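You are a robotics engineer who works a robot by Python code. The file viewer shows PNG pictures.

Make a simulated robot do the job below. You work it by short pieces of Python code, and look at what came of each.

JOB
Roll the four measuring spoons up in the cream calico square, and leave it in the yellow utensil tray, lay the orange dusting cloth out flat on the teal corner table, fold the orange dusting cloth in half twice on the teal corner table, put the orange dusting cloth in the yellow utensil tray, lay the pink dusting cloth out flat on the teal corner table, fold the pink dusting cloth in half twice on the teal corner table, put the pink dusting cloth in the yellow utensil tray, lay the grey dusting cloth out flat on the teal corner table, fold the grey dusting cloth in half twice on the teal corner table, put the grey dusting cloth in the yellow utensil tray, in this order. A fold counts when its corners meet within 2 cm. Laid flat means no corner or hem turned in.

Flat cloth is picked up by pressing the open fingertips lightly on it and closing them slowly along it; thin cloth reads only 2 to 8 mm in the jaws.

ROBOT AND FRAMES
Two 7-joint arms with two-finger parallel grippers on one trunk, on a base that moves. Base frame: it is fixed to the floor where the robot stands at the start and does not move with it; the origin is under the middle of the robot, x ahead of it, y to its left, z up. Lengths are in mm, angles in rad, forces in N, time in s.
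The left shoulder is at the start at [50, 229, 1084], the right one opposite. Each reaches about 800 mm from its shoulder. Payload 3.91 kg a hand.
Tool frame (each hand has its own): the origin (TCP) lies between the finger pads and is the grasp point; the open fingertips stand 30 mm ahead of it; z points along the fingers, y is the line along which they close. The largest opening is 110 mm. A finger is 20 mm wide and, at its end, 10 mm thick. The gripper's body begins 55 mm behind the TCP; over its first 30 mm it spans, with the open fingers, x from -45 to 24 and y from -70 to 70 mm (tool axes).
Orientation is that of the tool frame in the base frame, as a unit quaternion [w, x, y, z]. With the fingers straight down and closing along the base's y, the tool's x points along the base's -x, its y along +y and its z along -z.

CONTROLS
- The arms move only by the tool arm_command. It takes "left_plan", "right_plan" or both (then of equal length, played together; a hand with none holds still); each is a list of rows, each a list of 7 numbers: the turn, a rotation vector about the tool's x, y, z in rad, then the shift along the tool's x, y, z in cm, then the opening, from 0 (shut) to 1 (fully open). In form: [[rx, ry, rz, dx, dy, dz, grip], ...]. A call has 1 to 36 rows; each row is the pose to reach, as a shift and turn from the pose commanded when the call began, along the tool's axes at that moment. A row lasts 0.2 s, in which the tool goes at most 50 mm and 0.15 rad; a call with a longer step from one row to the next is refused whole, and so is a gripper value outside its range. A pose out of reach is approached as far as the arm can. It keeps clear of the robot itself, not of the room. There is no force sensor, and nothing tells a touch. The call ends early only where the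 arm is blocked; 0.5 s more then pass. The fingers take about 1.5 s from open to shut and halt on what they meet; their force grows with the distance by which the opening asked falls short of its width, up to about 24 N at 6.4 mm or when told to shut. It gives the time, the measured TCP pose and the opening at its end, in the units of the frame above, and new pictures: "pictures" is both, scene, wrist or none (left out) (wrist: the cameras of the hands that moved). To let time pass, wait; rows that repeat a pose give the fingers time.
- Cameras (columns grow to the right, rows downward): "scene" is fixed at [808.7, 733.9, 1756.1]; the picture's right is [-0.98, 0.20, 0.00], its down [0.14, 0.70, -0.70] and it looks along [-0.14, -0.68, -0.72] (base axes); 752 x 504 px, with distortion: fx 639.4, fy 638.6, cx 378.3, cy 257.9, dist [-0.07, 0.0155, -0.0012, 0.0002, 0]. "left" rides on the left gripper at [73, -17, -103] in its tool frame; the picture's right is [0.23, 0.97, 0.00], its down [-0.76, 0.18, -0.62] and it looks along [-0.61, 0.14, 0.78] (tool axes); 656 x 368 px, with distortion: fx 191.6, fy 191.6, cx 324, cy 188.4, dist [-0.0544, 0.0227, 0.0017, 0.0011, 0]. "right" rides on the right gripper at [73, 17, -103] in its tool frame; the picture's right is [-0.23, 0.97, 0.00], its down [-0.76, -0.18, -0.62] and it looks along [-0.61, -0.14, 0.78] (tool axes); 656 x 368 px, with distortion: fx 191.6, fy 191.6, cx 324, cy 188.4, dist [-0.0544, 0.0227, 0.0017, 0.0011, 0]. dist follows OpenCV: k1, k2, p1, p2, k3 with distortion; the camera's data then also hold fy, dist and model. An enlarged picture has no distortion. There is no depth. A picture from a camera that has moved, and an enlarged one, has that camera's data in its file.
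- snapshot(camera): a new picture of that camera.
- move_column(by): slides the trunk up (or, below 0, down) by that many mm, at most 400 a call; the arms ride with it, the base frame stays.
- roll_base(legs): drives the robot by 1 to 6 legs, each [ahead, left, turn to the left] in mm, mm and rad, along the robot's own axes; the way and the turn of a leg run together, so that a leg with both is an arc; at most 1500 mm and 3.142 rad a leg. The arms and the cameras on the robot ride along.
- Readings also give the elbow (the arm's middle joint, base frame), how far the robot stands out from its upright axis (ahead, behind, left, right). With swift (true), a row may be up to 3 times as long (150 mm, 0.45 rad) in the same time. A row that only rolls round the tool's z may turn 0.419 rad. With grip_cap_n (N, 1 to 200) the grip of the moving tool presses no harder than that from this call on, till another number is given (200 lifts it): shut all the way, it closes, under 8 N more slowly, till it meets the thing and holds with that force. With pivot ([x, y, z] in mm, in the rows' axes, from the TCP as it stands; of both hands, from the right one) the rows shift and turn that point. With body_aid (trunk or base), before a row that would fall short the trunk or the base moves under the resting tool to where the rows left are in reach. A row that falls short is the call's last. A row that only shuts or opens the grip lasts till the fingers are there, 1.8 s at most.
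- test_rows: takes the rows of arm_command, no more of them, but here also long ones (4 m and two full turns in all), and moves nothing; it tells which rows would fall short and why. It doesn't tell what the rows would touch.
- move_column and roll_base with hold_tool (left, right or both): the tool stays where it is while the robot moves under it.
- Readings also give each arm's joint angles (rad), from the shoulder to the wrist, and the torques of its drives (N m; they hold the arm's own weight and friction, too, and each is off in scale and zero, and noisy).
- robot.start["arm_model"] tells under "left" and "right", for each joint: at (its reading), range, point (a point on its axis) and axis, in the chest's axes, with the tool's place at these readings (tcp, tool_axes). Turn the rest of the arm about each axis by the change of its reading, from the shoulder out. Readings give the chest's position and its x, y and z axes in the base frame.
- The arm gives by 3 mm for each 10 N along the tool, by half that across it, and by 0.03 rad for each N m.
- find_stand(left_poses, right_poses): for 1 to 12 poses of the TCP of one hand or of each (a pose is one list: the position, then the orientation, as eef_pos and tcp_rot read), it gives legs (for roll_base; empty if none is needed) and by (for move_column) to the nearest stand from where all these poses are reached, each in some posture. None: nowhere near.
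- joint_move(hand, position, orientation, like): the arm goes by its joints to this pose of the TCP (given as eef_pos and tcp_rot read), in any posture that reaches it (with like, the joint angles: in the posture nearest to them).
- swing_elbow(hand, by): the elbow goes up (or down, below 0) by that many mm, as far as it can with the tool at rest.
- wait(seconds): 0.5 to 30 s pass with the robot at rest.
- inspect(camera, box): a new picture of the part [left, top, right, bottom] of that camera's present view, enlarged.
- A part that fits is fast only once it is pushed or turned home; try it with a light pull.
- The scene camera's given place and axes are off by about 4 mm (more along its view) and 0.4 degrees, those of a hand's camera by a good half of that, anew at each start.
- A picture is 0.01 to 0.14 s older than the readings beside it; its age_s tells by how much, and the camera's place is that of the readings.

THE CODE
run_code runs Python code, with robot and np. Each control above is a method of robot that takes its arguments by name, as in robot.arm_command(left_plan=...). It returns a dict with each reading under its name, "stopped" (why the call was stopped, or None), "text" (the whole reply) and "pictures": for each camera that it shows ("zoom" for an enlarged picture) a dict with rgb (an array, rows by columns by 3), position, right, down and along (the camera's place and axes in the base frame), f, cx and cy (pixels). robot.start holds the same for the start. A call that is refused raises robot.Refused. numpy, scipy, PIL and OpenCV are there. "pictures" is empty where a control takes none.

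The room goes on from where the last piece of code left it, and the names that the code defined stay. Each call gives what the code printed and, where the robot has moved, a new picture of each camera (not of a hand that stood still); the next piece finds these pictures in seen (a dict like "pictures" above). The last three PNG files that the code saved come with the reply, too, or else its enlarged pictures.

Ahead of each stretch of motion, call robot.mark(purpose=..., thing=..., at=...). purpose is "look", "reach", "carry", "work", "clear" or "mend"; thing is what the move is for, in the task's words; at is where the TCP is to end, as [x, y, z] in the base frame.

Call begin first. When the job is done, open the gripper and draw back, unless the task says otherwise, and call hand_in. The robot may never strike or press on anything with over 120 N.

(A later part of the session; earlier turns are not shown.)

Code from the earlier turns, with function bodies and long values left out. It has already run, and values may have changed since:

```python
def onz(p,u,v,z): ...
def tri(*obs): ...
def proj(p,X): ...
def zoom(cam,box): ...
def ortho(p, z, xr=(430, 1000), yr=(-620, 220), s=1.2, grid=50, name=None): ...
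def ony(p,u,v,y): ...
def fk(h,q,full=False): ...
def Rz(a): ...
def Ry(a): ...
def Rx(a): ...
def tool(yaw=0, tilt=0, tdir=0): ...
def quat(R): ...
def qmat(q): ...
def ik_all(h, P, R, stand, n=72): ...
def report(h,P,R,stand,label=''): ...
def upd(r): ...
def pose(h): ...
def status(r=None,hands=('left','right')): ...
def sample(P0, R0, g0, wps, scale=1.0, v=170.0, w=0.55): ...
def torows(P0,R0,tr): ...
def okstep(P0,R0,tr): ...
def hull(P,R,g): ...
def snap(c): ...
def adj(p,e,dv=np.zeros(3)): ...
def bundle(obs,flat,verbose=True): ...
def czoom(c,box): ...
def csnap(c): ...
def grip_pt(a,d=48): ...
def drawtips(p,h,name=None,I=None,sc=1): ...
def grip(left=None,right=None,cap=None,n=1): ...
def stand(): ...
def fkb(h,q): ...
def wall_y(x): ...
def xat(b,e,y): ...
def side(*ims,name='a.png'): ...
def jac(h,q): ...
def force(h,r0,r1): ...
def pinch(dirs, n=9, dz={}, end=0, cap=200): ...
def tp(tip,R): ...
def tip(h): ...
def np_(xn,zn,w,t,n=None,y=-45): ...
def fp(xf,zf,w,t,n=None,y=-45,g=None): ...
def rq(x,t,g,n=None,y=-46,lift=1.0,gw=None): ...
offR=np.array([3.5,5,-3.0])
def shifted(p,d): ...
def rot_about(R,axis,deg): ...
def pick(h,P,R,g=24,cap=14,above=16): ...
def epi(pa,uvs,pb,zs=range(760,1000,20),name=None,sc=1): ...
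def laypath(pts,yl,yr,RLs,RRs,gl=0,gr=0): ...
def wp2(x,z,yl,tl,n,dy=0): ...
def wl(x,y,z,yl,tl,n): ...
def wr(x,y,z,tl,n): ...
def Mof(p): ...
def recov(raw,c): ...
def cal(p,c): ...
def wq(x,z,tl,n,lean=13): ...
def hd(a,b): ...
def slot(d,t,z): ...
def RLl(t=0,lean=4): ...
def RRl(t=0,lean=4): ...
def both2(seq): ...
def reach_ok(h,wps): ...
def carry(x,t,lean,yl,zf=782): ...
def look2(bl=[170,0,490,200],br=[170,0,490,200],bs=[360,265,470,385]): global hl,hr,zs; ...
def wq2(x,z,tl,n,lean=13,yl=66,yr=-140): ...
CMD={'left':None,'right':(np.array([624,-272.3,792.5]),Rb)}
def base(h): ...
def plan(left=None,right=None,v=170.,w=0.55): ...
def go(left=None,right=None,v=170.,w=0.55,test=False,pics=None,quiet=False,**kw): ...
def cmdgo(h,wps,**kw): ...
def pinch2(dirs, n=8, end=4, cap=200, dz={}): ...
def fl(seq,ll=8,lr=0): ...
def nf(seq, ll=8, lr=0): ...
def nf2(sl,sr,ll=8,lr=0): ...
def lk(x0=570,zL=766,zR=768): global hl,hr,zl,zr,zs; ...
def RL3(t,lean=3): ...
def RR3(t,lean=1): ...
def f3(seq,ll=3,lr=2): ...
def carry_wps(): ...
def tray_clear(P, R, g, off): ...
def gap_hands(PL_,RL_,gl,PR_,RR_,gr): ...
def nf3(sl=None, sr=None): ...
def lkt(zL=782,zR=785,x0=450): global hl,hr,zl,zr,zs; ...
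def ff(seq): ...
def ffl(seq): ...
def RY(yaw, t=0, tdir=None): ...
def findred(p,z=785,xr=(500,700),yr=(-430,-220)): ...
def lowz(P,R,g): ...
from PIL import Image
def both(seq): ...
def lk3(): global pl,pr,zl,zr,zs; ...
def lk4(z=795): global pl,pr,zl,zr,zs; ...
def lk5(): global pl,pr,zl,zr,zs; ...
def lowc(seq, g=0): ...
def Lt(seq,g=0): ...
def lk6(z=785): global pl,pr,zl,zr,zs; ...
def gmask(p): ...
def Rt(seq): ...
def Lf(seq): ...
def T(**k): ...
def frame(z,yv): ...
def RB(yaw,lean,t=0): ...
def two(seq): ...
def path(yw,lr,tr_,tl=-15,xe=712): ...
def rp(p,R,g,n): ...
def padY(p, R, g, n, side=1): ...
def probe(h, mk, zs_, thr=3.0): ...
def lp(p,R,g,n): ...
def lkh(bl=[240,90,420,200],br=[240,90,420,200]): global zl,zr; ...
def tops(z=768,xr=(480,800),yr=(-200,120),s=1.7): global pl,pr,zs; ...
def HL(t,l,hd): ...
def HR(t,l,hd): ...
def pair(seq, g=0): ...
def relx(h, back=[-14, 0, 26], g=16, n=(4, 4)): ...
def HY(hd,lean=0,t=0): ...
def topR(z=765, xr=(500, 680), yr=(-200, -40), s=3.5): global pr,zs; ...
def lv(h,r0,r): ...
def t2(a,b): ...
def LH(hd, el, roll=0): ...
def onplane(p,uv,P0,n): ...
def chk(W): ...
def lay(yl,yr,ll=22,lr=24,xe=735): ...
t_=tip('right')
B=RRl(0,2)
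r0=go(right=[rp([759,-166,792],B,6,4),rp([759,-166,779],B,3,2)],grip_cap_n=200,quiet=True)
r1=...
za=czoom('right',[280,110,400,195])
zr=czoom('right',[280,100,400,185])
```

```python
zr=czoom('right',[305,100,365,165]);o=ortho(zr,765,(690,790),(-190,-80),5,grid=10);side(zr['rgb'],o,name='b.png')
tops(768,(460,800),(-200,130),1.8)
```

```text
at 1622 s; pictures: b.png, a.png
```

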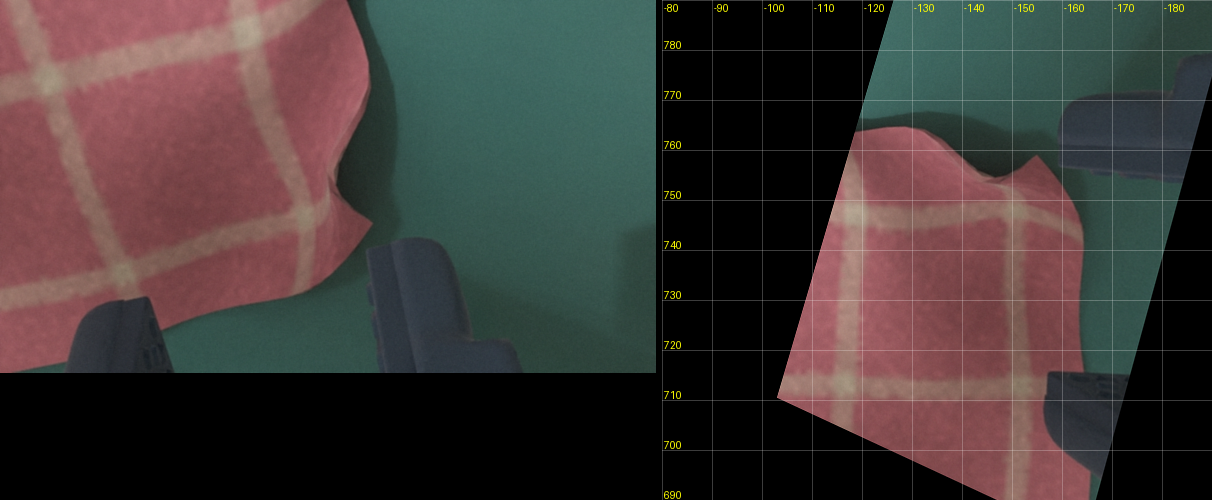

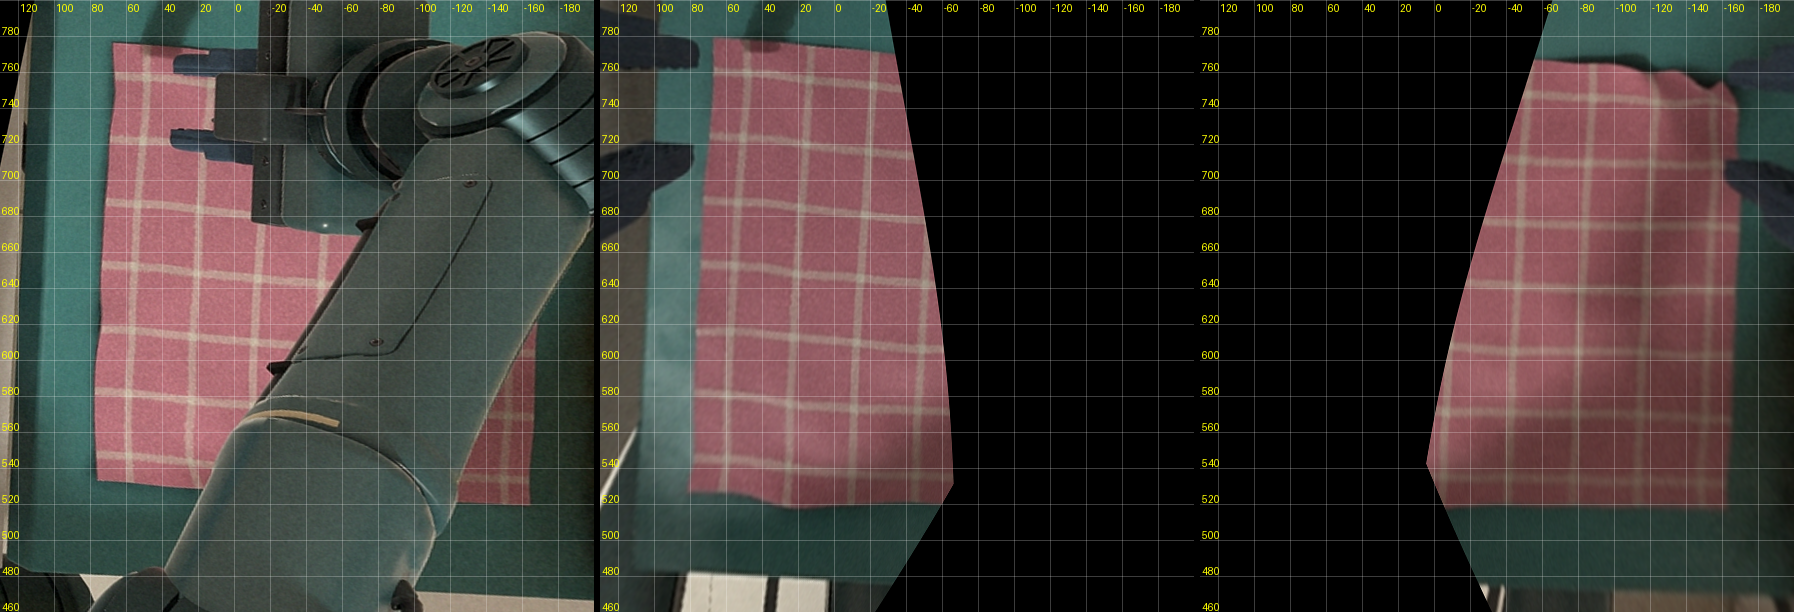

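```python
robot.mark(purpose='mend',thing='pink dusting cloth',at=[767,-174,794])
B=RRl(0,2)
r0=go(right=[rp([759,-163,790],B,5,4),rp([759,-163,775],B,3,2)],grip_cap_n=200,quiet=True)
r1=go(right=[rp([760,-163,763],B,3,3)],grip_cap_n=200,quiet=True);lv('right',r0,r1)
r1=go(right=[rp([766,-176,763],B,3,4)],grip_cap_n=200,quiet=True);lv('right',r0,r1)
za=czoom('right',[280,100,400,185])
r=go(right=[rp([766,-176,775],B,4,2),rp([752,-158,812],RRl(-1.5,4),28,4)],grip_cap_n=200)
zr=czoom('right',[280,100,400,185]);side(za['rgb'],zr['rgb'],name='b.png')
```

```text
lean -0.15 centre z 765.52  +y finger 765.51  -y finger 765.54  F 5.4
  lean -0.31 centre z 765.23  +y finger 765.20  -y finger 765.25  F 4.8
t 1627.1 stopped: None
  right [752.2, -159.0, 842.3] z [-0.02  0.07 -1.  ] x [0.06 1.   0.07] w 28.1 elb [ 496. -293. 1122.] q [ 1.75  0.51 -2.1   1.15 -1.16  1.23 -1.04]
at 1627 s; pictures: scene, right, b.png
```

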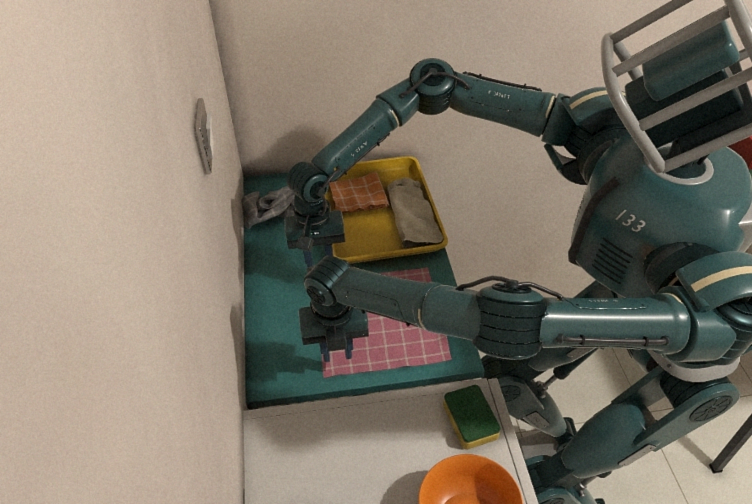

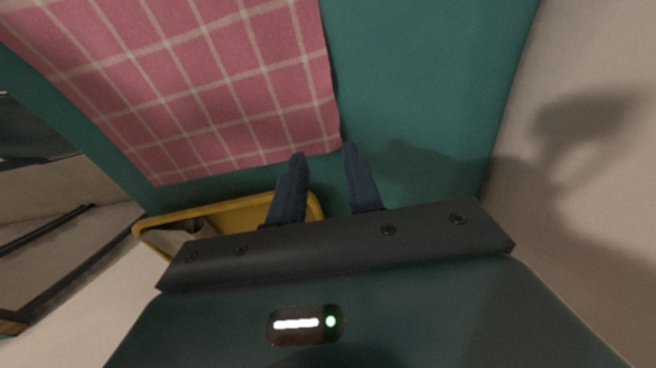

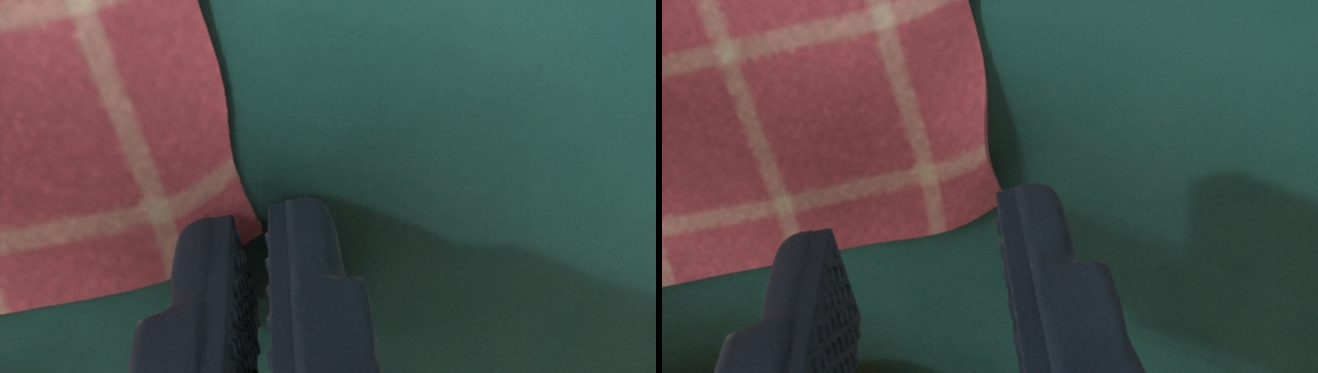

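```python
robot.wait(seconds=2.5)
tops(768,(480,800),(-200,110),2.0)
pl=csnap('left');pr=csnap('right')
side(ortho(czoom('left',[270,70,390,170]),764.5,(720,800),(10,100),5,grid=10),ortho(czoom('right',[270,90,390,180]),765.5,(710,790),(-200,-110),5,grid=10),name='b.png')
```

```text
at 1630 s; pictures: scene, a.png, b.png
```

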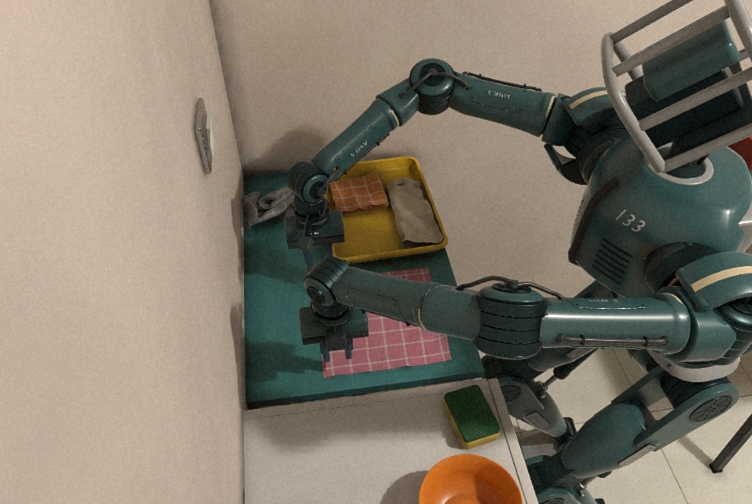

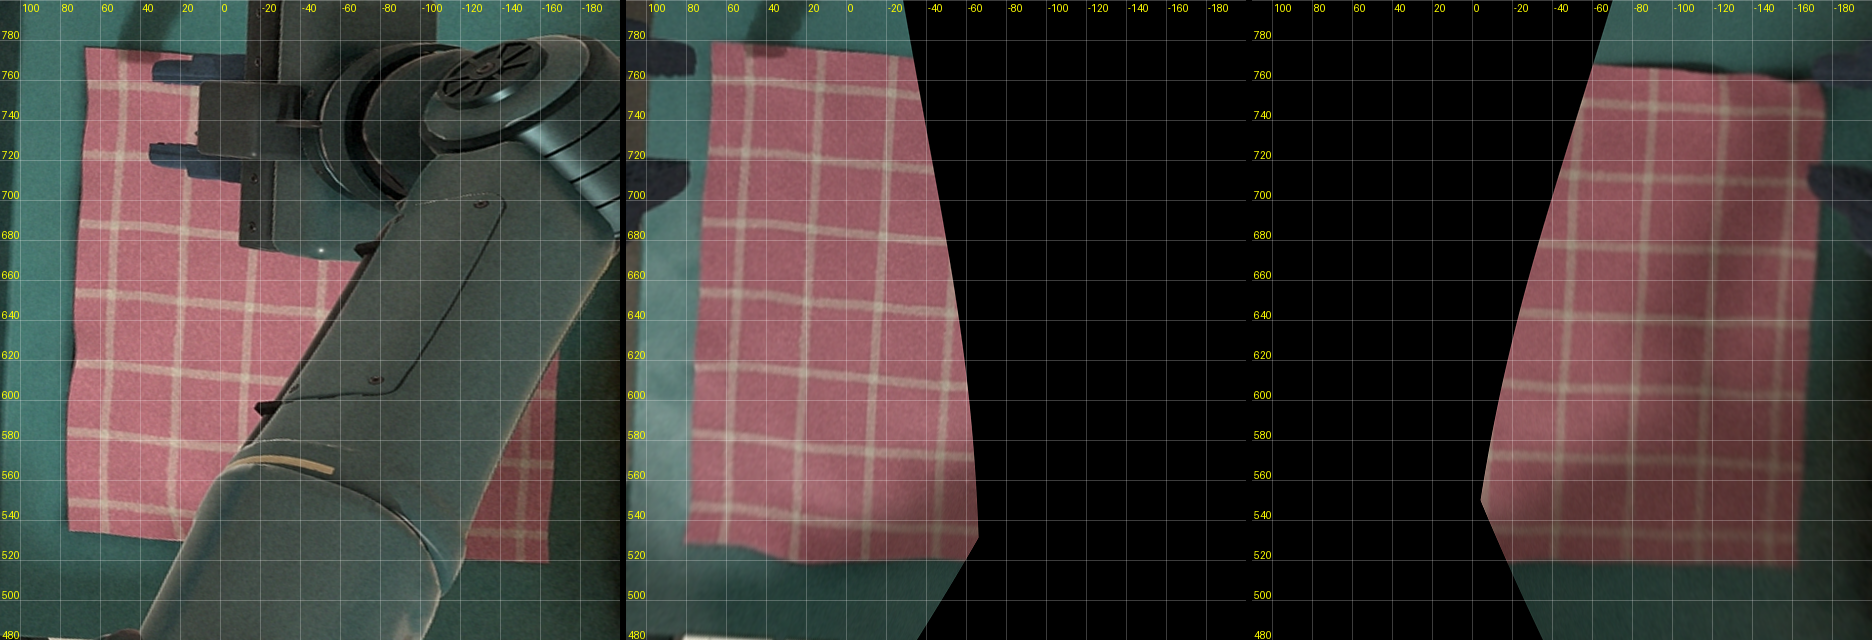

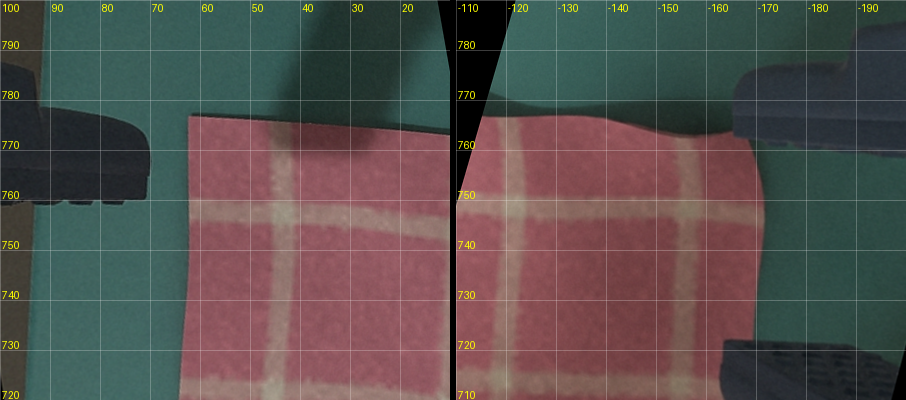

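```python
robot.mark(purpose='reach',thing='pink dusting cloth',at=[754,-152,794])
A=RLl(-0.5,4);B=RRl(-1.5,4)
W=dict(left=[lp([763,45,790],A,29,3),lp([764.5,43,771],A,29,2)],right=[rp([754,-153,790],B,29,3),rp([754,-152,772],B,29,2)])
W1=dict(left=[lp([764.5,43,760.5],A,29,3)],right=[rp([754,-152,761.8],B,29,3)])
W2={h:W[h]+W1[h] for h in W};chk(W2)
if go(**W2,test=True):
    r0=go(**W,grip_cap_n=200,quiet=True);r1=go(**W1,grip_cap_n=200,quiet=True);lv('left',r0,r1);lv('right',r0,r1)
    lkh([270,110,400,195],[270,110,400,195])
```

```text
tip distance 206..223, least gap 33
left rows 8 min tip z 760 body z 842 max x 839 y -42..116
right rows 8 min tip z 760 body z 842 max x 829 y -217..-67
every row is in reach
  lean 0.46 centre z 764.17  +y finger 764.31  -y finger 764.03  F 10.2
  lean -1.33 centre z 765.48  +y finger 765.08  -y finger 765.88  F 9.2
at 1632 s; pictures: scene, right, left, b.png
```

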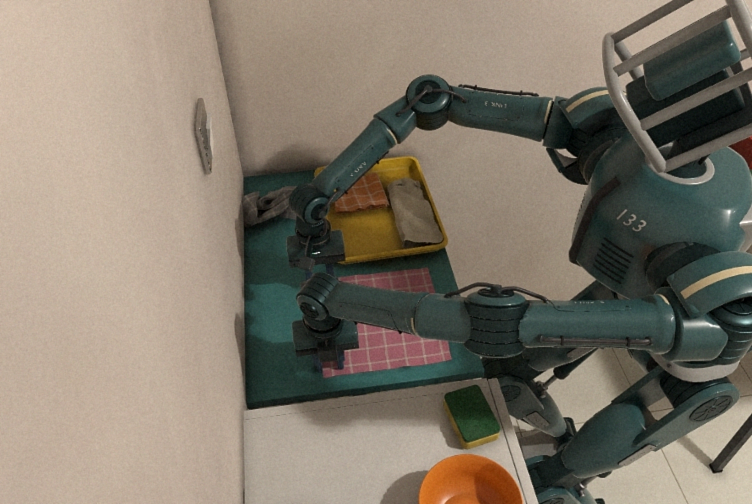

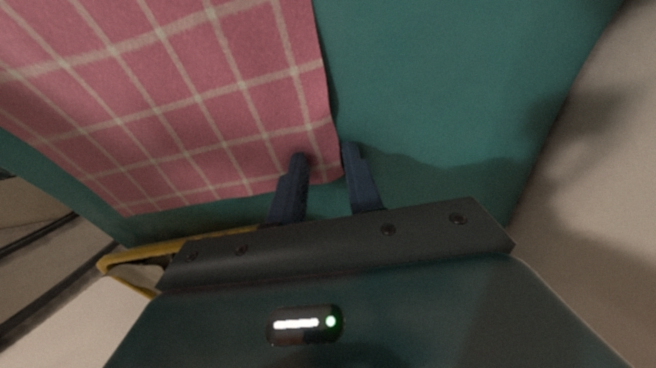

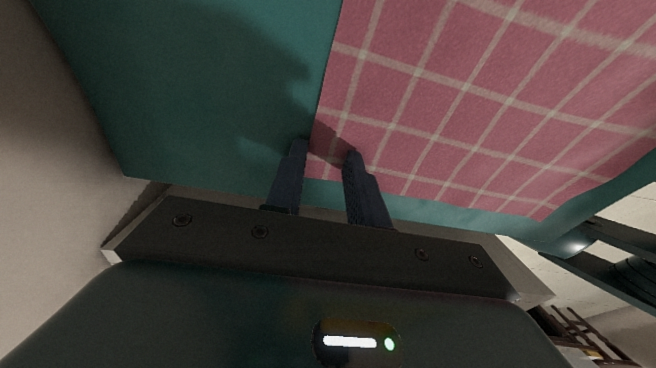

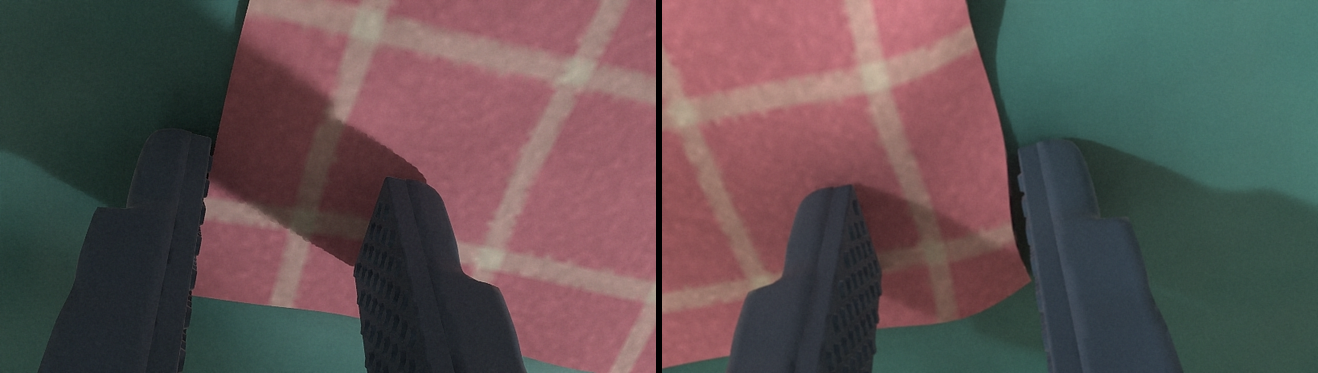

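```python
robot.mark(purpose='work',thing='fold the pink dusting cloth in half',at=[530,-140,806])
r=pinch2({'left':[-0.25,0,0],'right':[-0.25,0,0]},n=9,end=4.5,cap=200)
r=go(left=[(CMD['left'][0]+[0,0,6],A,0,3),(CMD['left'][0]+[-3,0,18],A,0,3)],right=[(CMD['right'][0]+[0,0,6],B,0,3),(CMD['right'][0]+[-3,0,18],B,0,3)],grip_cap_n=8)
lkh([270,110,400,195],[270,110,400,195]);tops(768,(480,800),(-200,110),2.0)
```

```text
t 1636.9 stopped: None
  left [758.7, 43.8, 793.9] z [-0.02 -0.06 -1.  ] x [-0.05 -1.    0.07] w 4.4 elb [ 547.  244. 1076.] q [ 1.57 -0.12 -2.13  0.69 -1.06  1.19 -0.87]
  right [749.0, -152.6, 796.1] z [-0.02  0.07 -1.  ] x [0.06 1.   0.07] w 4.1 elb [ 502. -286. 1099.] q [ 1.65  0.48 -2.11  1.12 -1.19  1.14 -1.03]
t 1638.4 stopped: None
  left [754.6, 44.3, 807.9] z [-0.02 -0.07 -1.  ] x [-0.06 -1.    0.07] w 0.0 elb [ 549.  253. 1090.] q [ 1.61 -0.09 -2.12  0.77 -1.07  1.19 -0.84]
  right [744.8, -153.4, 810.4] z [-0.02  0.07 -1.  ] x [0.06 1.   0.07] w 2.1 elb [ 498. -292. 1108.] q [ 1.68  0.5  -2.1   1.16 -1.19  1.16 -1.01]
at 1638 s; pictures: scene, right, left, b.png, a.png
```

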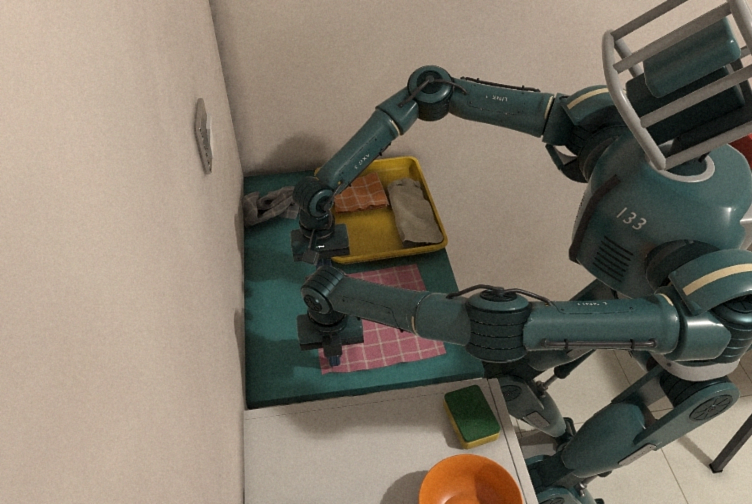

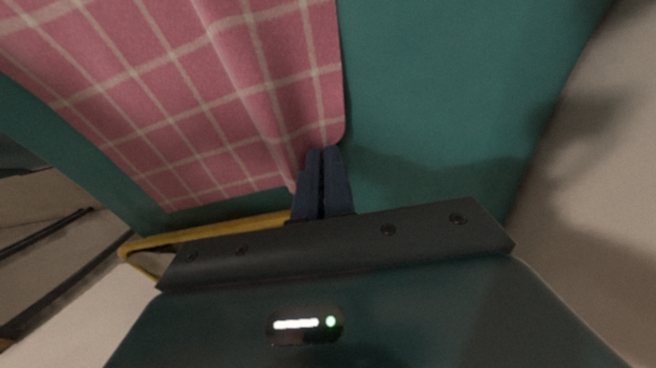

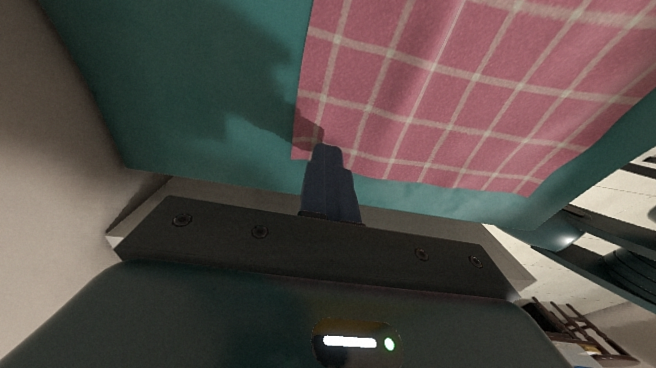

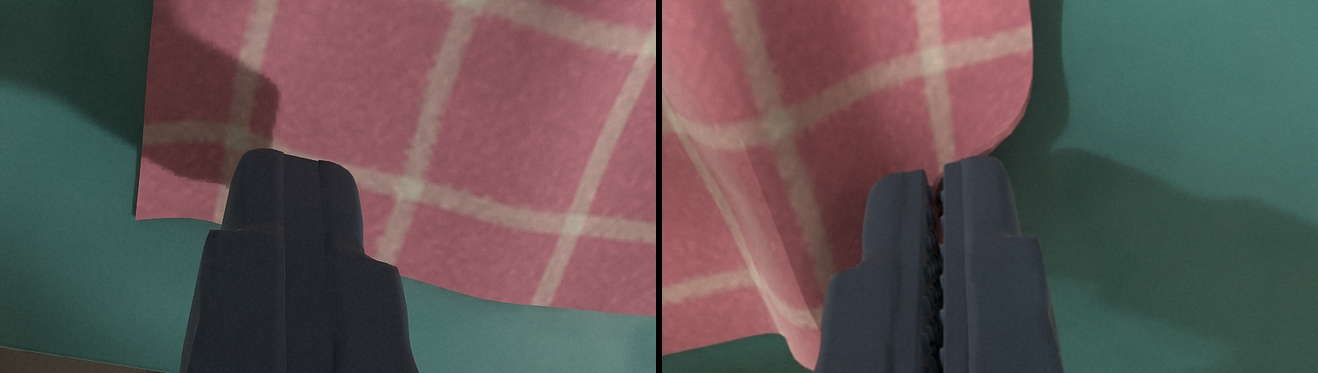

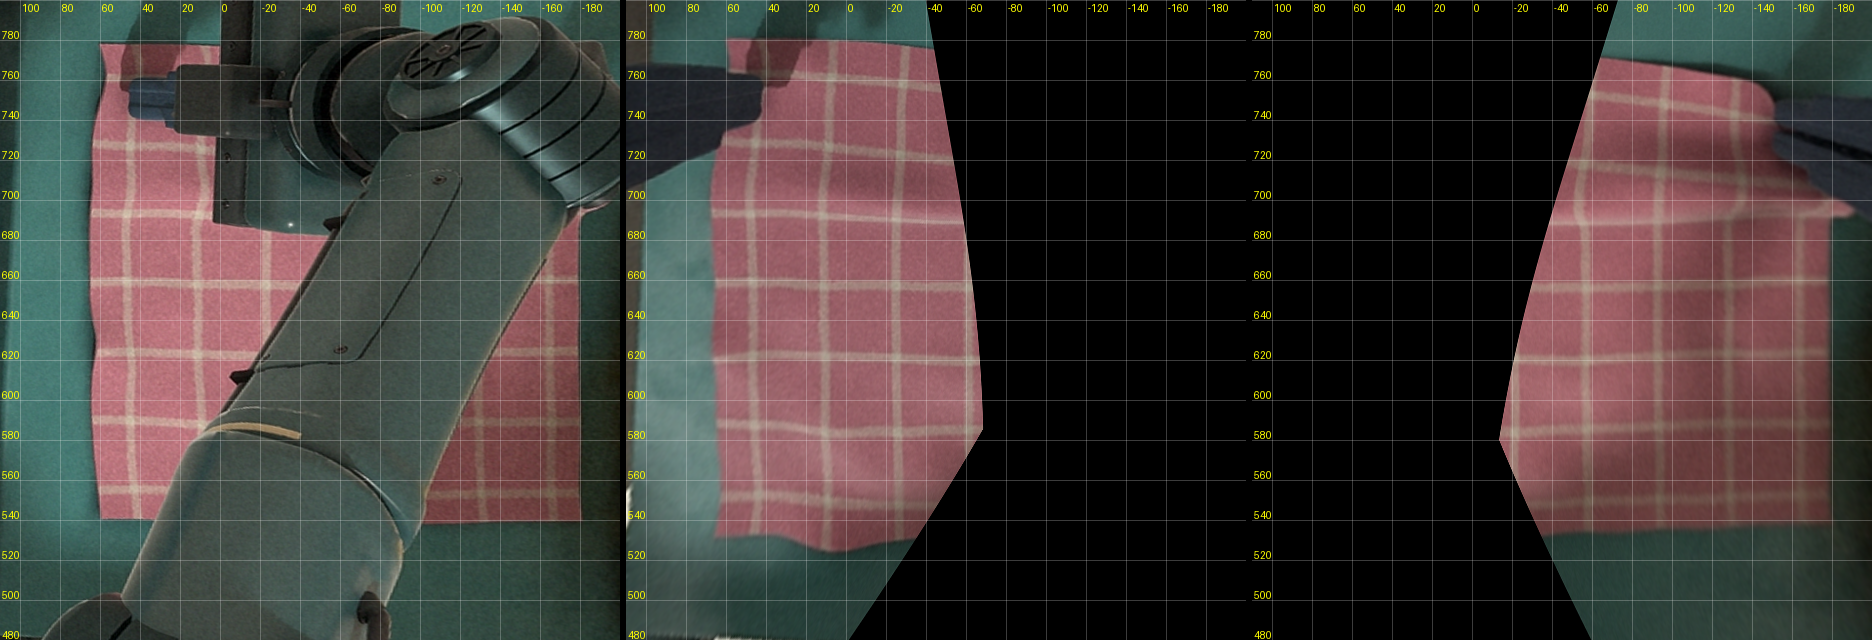

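```python
robot.mark(purpose='mend',thing='pink dusting cloth',at=[767,37,793])
A=RLl(-2.3,5)
W=dict(left=[lp([762,38,792],A,29,4)],right=[(CMD['right'][0],B,0,4)]);chk(W)
r=go(left=W['left'],grip_cap_n=200,quiet=True)
side(ortho(czoom('left',[250,90,390,190]),764.5,(730,810),(0,90),5,grid=10),name='b.png')
```

```text
tip distance 202..205, least gap 33
at 1640 s; pictures: scene, left, b.png
```

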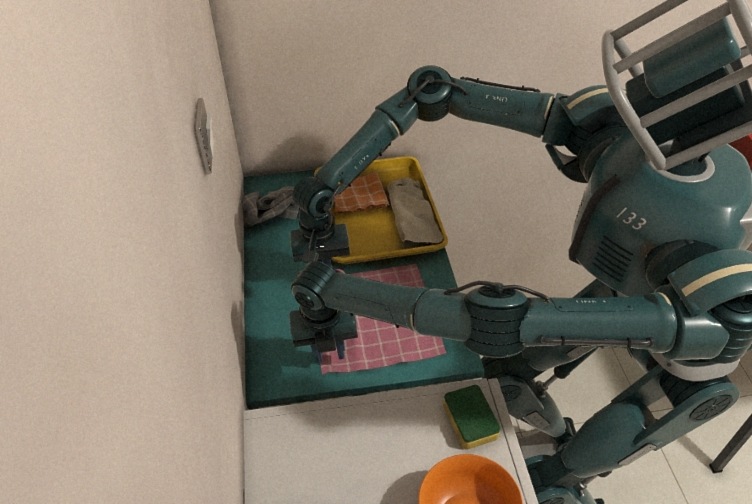

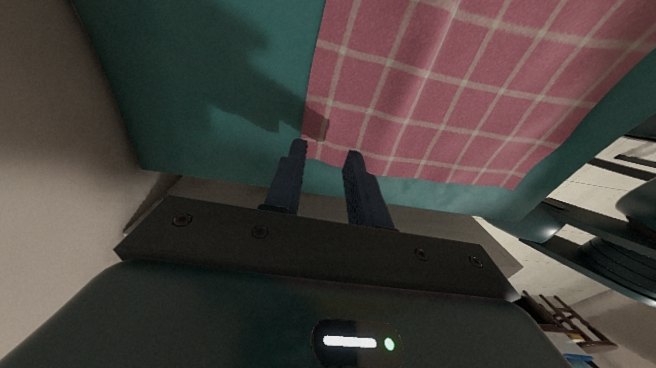

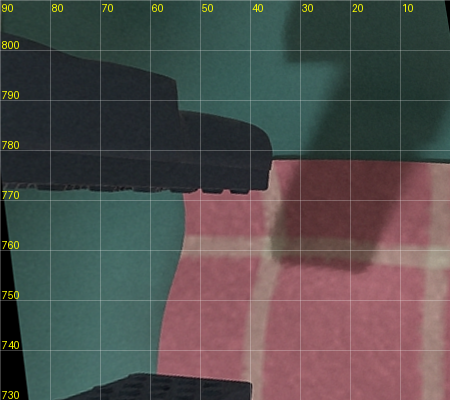

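```python
r0=go(left=[lp([767.5,36,771],A,29,3)],grip_cap_n=200,quiet=True)
r1=go(left=[lp([767.5,36,760.3],A,29,3)],grip_cap_n=200,quiet=True);lv('left',r0,r1)
za=czoom('left',[270,110,400,195])
r=pinch2({'left':[-0.4,0,0]},n=4,end=17,cap=200);lv('left',r0,r)
zb=czoom('left',[270,110,400,195]);side(za['rgb'],zb['rgb'],name='b.png')
```

```text
lean 2.28 centre z 763.73  +y finger 764.43  -y finger 763.03  F 11.1
t 1643.4 stopped: None
  left [763.2, 37.9, 793.5] z [-0.05 -0.08 -1.  ] x [-0.06 -0.99  0.09] w 16.1 elb [ 543.  229. 1063.] q [ 1.52 -0.17 -2.09  0.56 -1.05  1.25 -0.94]
  lean 2.45 centre z 763.64  +y finger 764.11  -y finger 763.17  F 9.6
at 1643 s; pictures: scene, left, b.png
```

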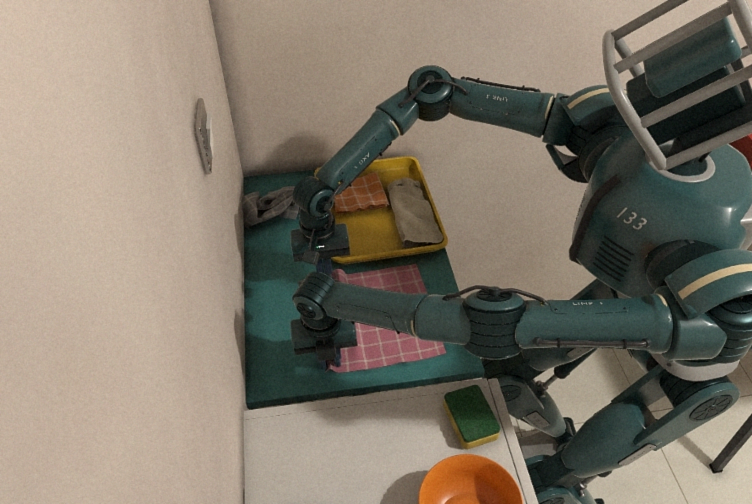

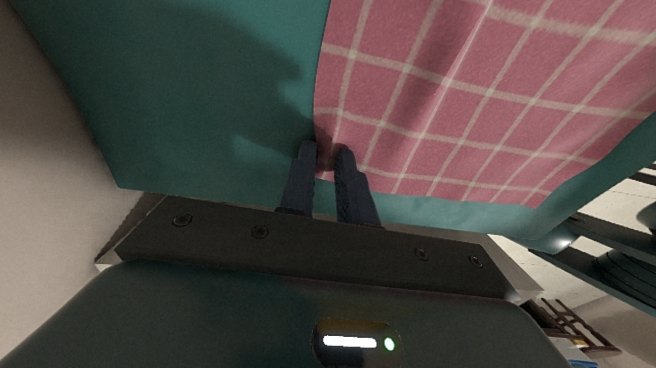

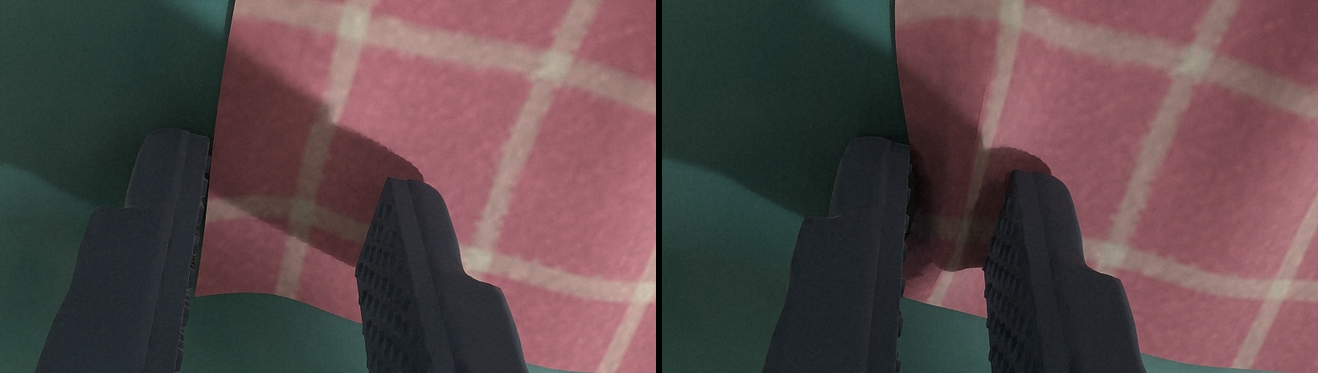

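```python
A=RLl(-3.5,5)
r=go(left=[lp([758.5,36,760.3],A,4.5,5)],grip_cap_n=200,quiet=True)
r=pinch2({'left':[0,0,0]},n=2,end=0,cap=8)
r=go(left=[lp([754,38,780],RLl(0,5),0,3)],grip_cap_n=8)
lkh([270,110,400,195],[270,110,400,195]);tops(768,(480,800),(-200,110),2.0)
```

```text
t 1646.1 stopped: None
  left [759.9, 38.1, 793.8] z [-0.07 -0.08 -0.99] x [-0.05 -1.    0.08] w 2.8 elb [ 542.  228. 1062.] q [ 1.52 -0.18 -2.09  0.55 -1.04  1.27 -0.95]
t 1647.1 stopped: None
  left [753.0, 40.1, 809.5] z [-0.01 -0.09 -1.  ] x [-0.06 -0.99  0.09] w 2.8 elb [ 550.  257. 1090.] q [ 1.61 -0.08 -2.1   0.8  -1.08  1.18 -0.82]
at 1647 s; pictures: scene, left, b.png, a.png
```

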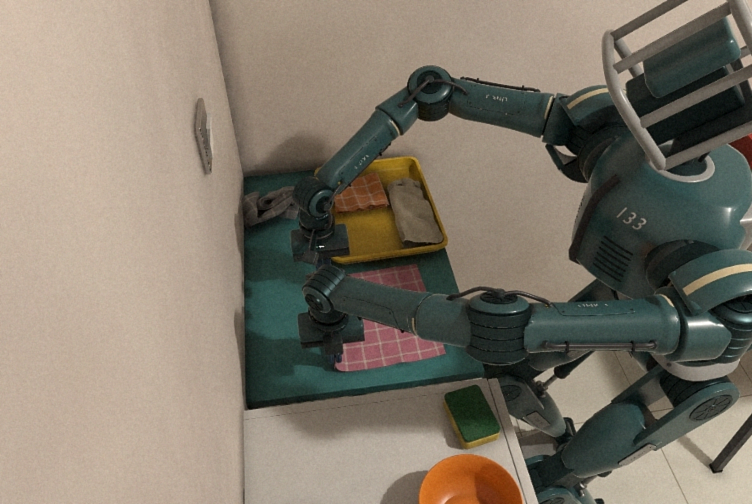

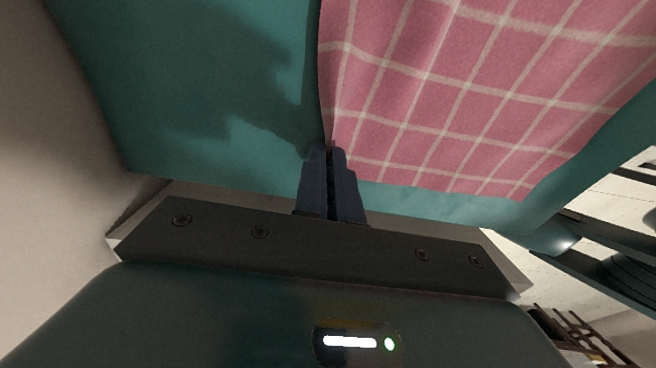

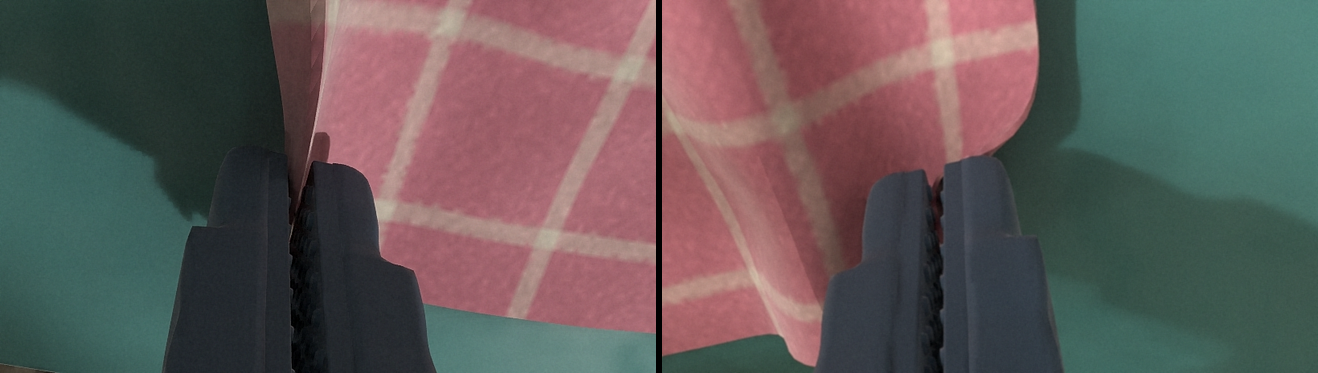

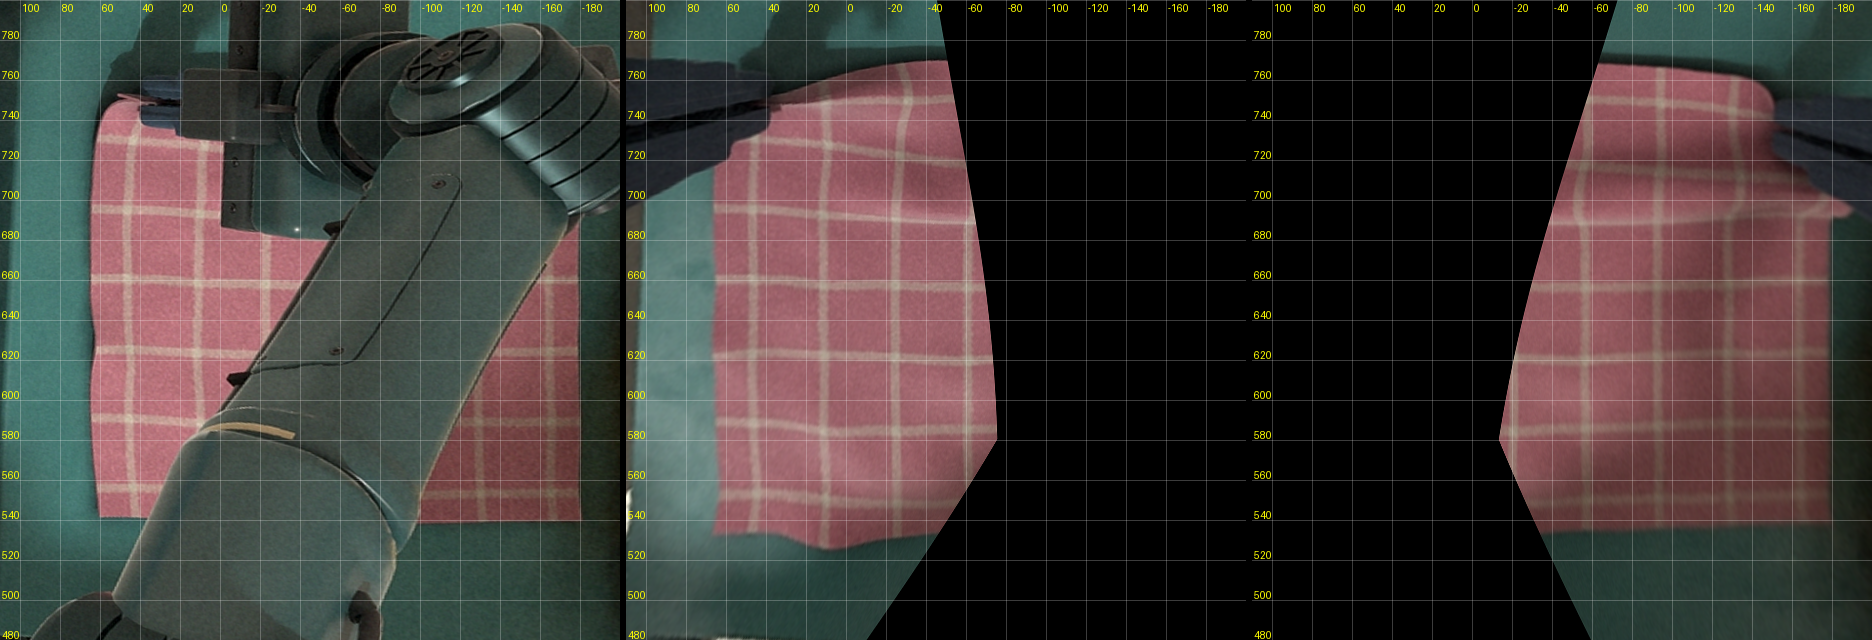

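```python
robot.mark(purpose='work',thing='fold the pink dusting cloth in half',at=[553,-158,803])
W=pair([((728,42,825),(722,-160,825),2,7,5,-2,4),((674,39,856),(672,-161,856),10,8,5,-1,5),((615,37,842),(615,-162,842),20,8,5,0,5),((578,36,804),(578,-162,804),28,8,5,0,4),((567,36,783),(566,-162,783),32,8,4,0,3)])
chk(W);tr,n=plan(W['left'],W['right']);print(min((tray_clear(*b,offR+np.array([-15,0,0])) for b in tr['right']),key=lambda q:q[0]))
if go(**W,test=True):
    r=go(**W,grip_cap_n=8)
    tops(770,(480,720),(-210,110),2.0);lkh([220,60,440,200],[220,60,440,200])
```

```text
tip distance 198..202, least gap 32
(9.1, array([ 573., -172.,  777.]))
left rows 21 min tip z 772 body z 807 max x 822 y -44..104
right rows 21 min tip z 774 body z 812 max x 815 y -216..-68
every row is in reach
t 1651.8 stopped: None
  left [547.9, 35.3, 804.2] z [ 0.52 -0.14 -0.84] x [-0.08 -0.99  0.12] w 2.8 elb [ 531.  248. 1186.] q [ 1.95 -0.12 -2.28  2.08 -2.22  1.01  0.91]
  right [553.7, -158.0, 805.7] z [ 0.53  0.07 -0.85] x [-0.04  1.    0.06] w 2.1 elb [ 348. -431. 1077.] q [ 1.59  1.18 -2.11  2.4  -2.56  1.03 -0.08]
at 1652 s; pictures: scene, right, left, a.png, b.png
```

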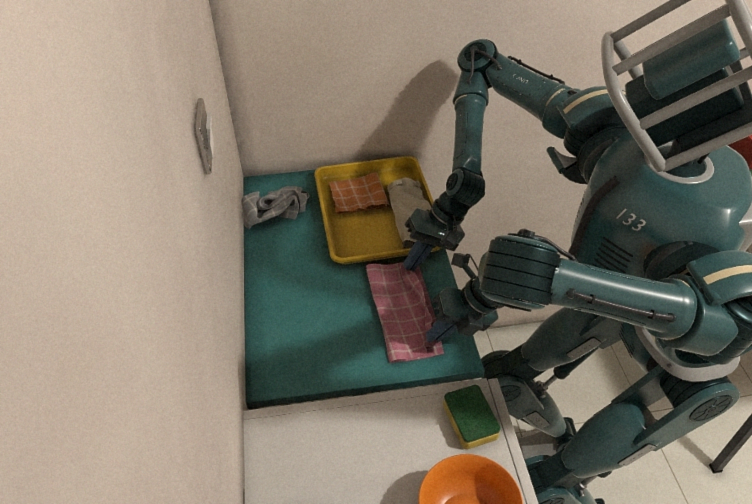

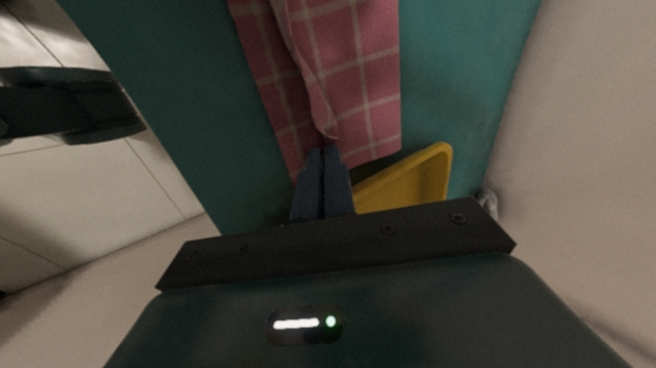

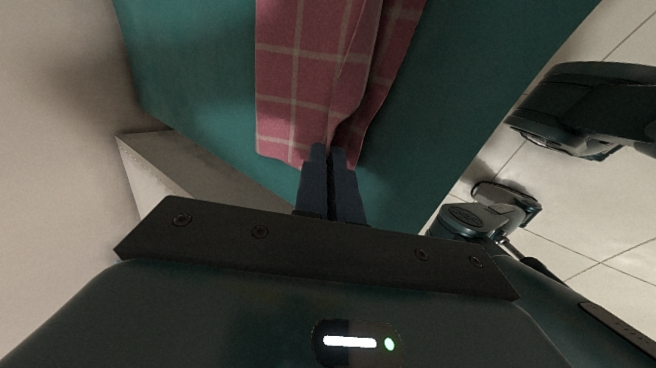

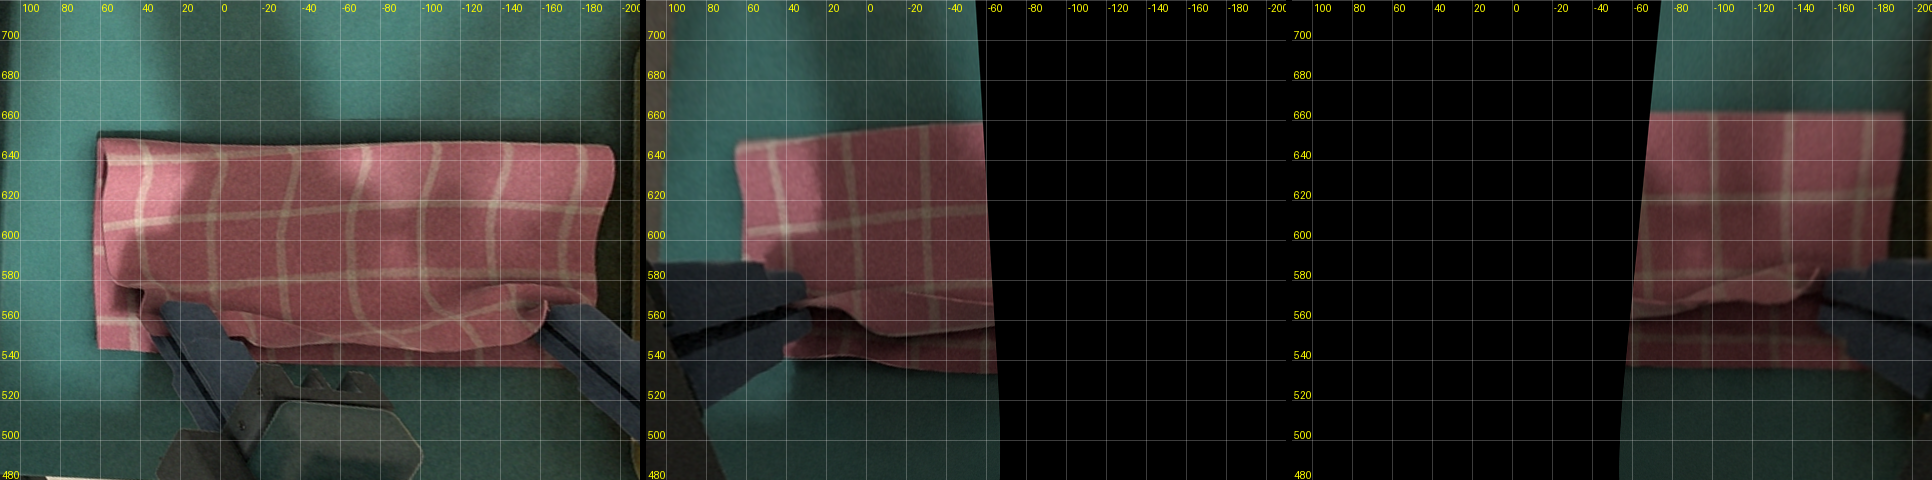

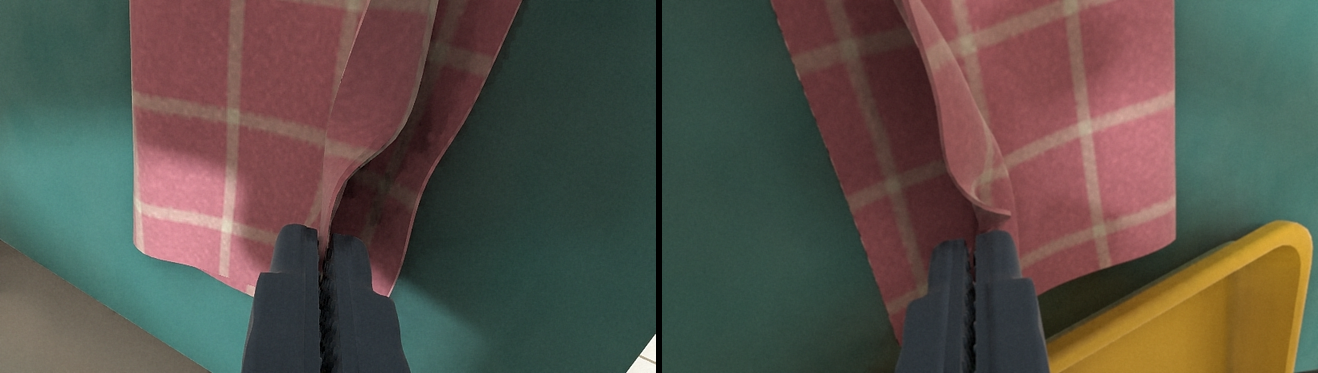

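```python
robot.mark(purpose='mend',thing='fold the pink dusting cloth in half',at=[558,-156,805])
W=pair([((612,36,826),(602,-161,824),22,8,5,1,4),((670,37,850),(655,-160,850),12,8,5,2,4),((636,36,830),(620,-160,832),20,8,5,3,4),((602,35,801),(585,-160,802),28,8,5,3,4),((587,35,783),(571,-160,783),32,8,4,3,3)])
chk(W)
if go(**W,test=True):
    r=go(**W,grip_cap_n=8)
    tops(770,(480,720),(-210,110),2.0)
```

```text
tip distance 196..198, least gap 31
left rows 19 min tip z 772 body z 807 max x 719 y -50..100
right rows 19 min tip z 774 body z 812 max x 712 y -221..-74
every row is in reach
t 1656.1 stopped: None
  left [567.7, 33.1, 803.9] z [ 0.53 -0.11 -0.84] x [-0.03 -0.99  0.11] w 2.8 elb [ 533.  250. 1183.] q [ 1.94 -0.11 -2.28  2.   -2.17  1.    0.87]
  right [558.6, -156.9, 805.6] z [ 0.52  0.1  -0.85] x [-0.09  0.99  0.06] w 1.8 elb [ 346. -432. 1077.] q [ 1.59  1.18 -2.1   2.38 -2.53  0.99 -0.16]
at 1656 s; pictures: scene, right, left, a.png
```

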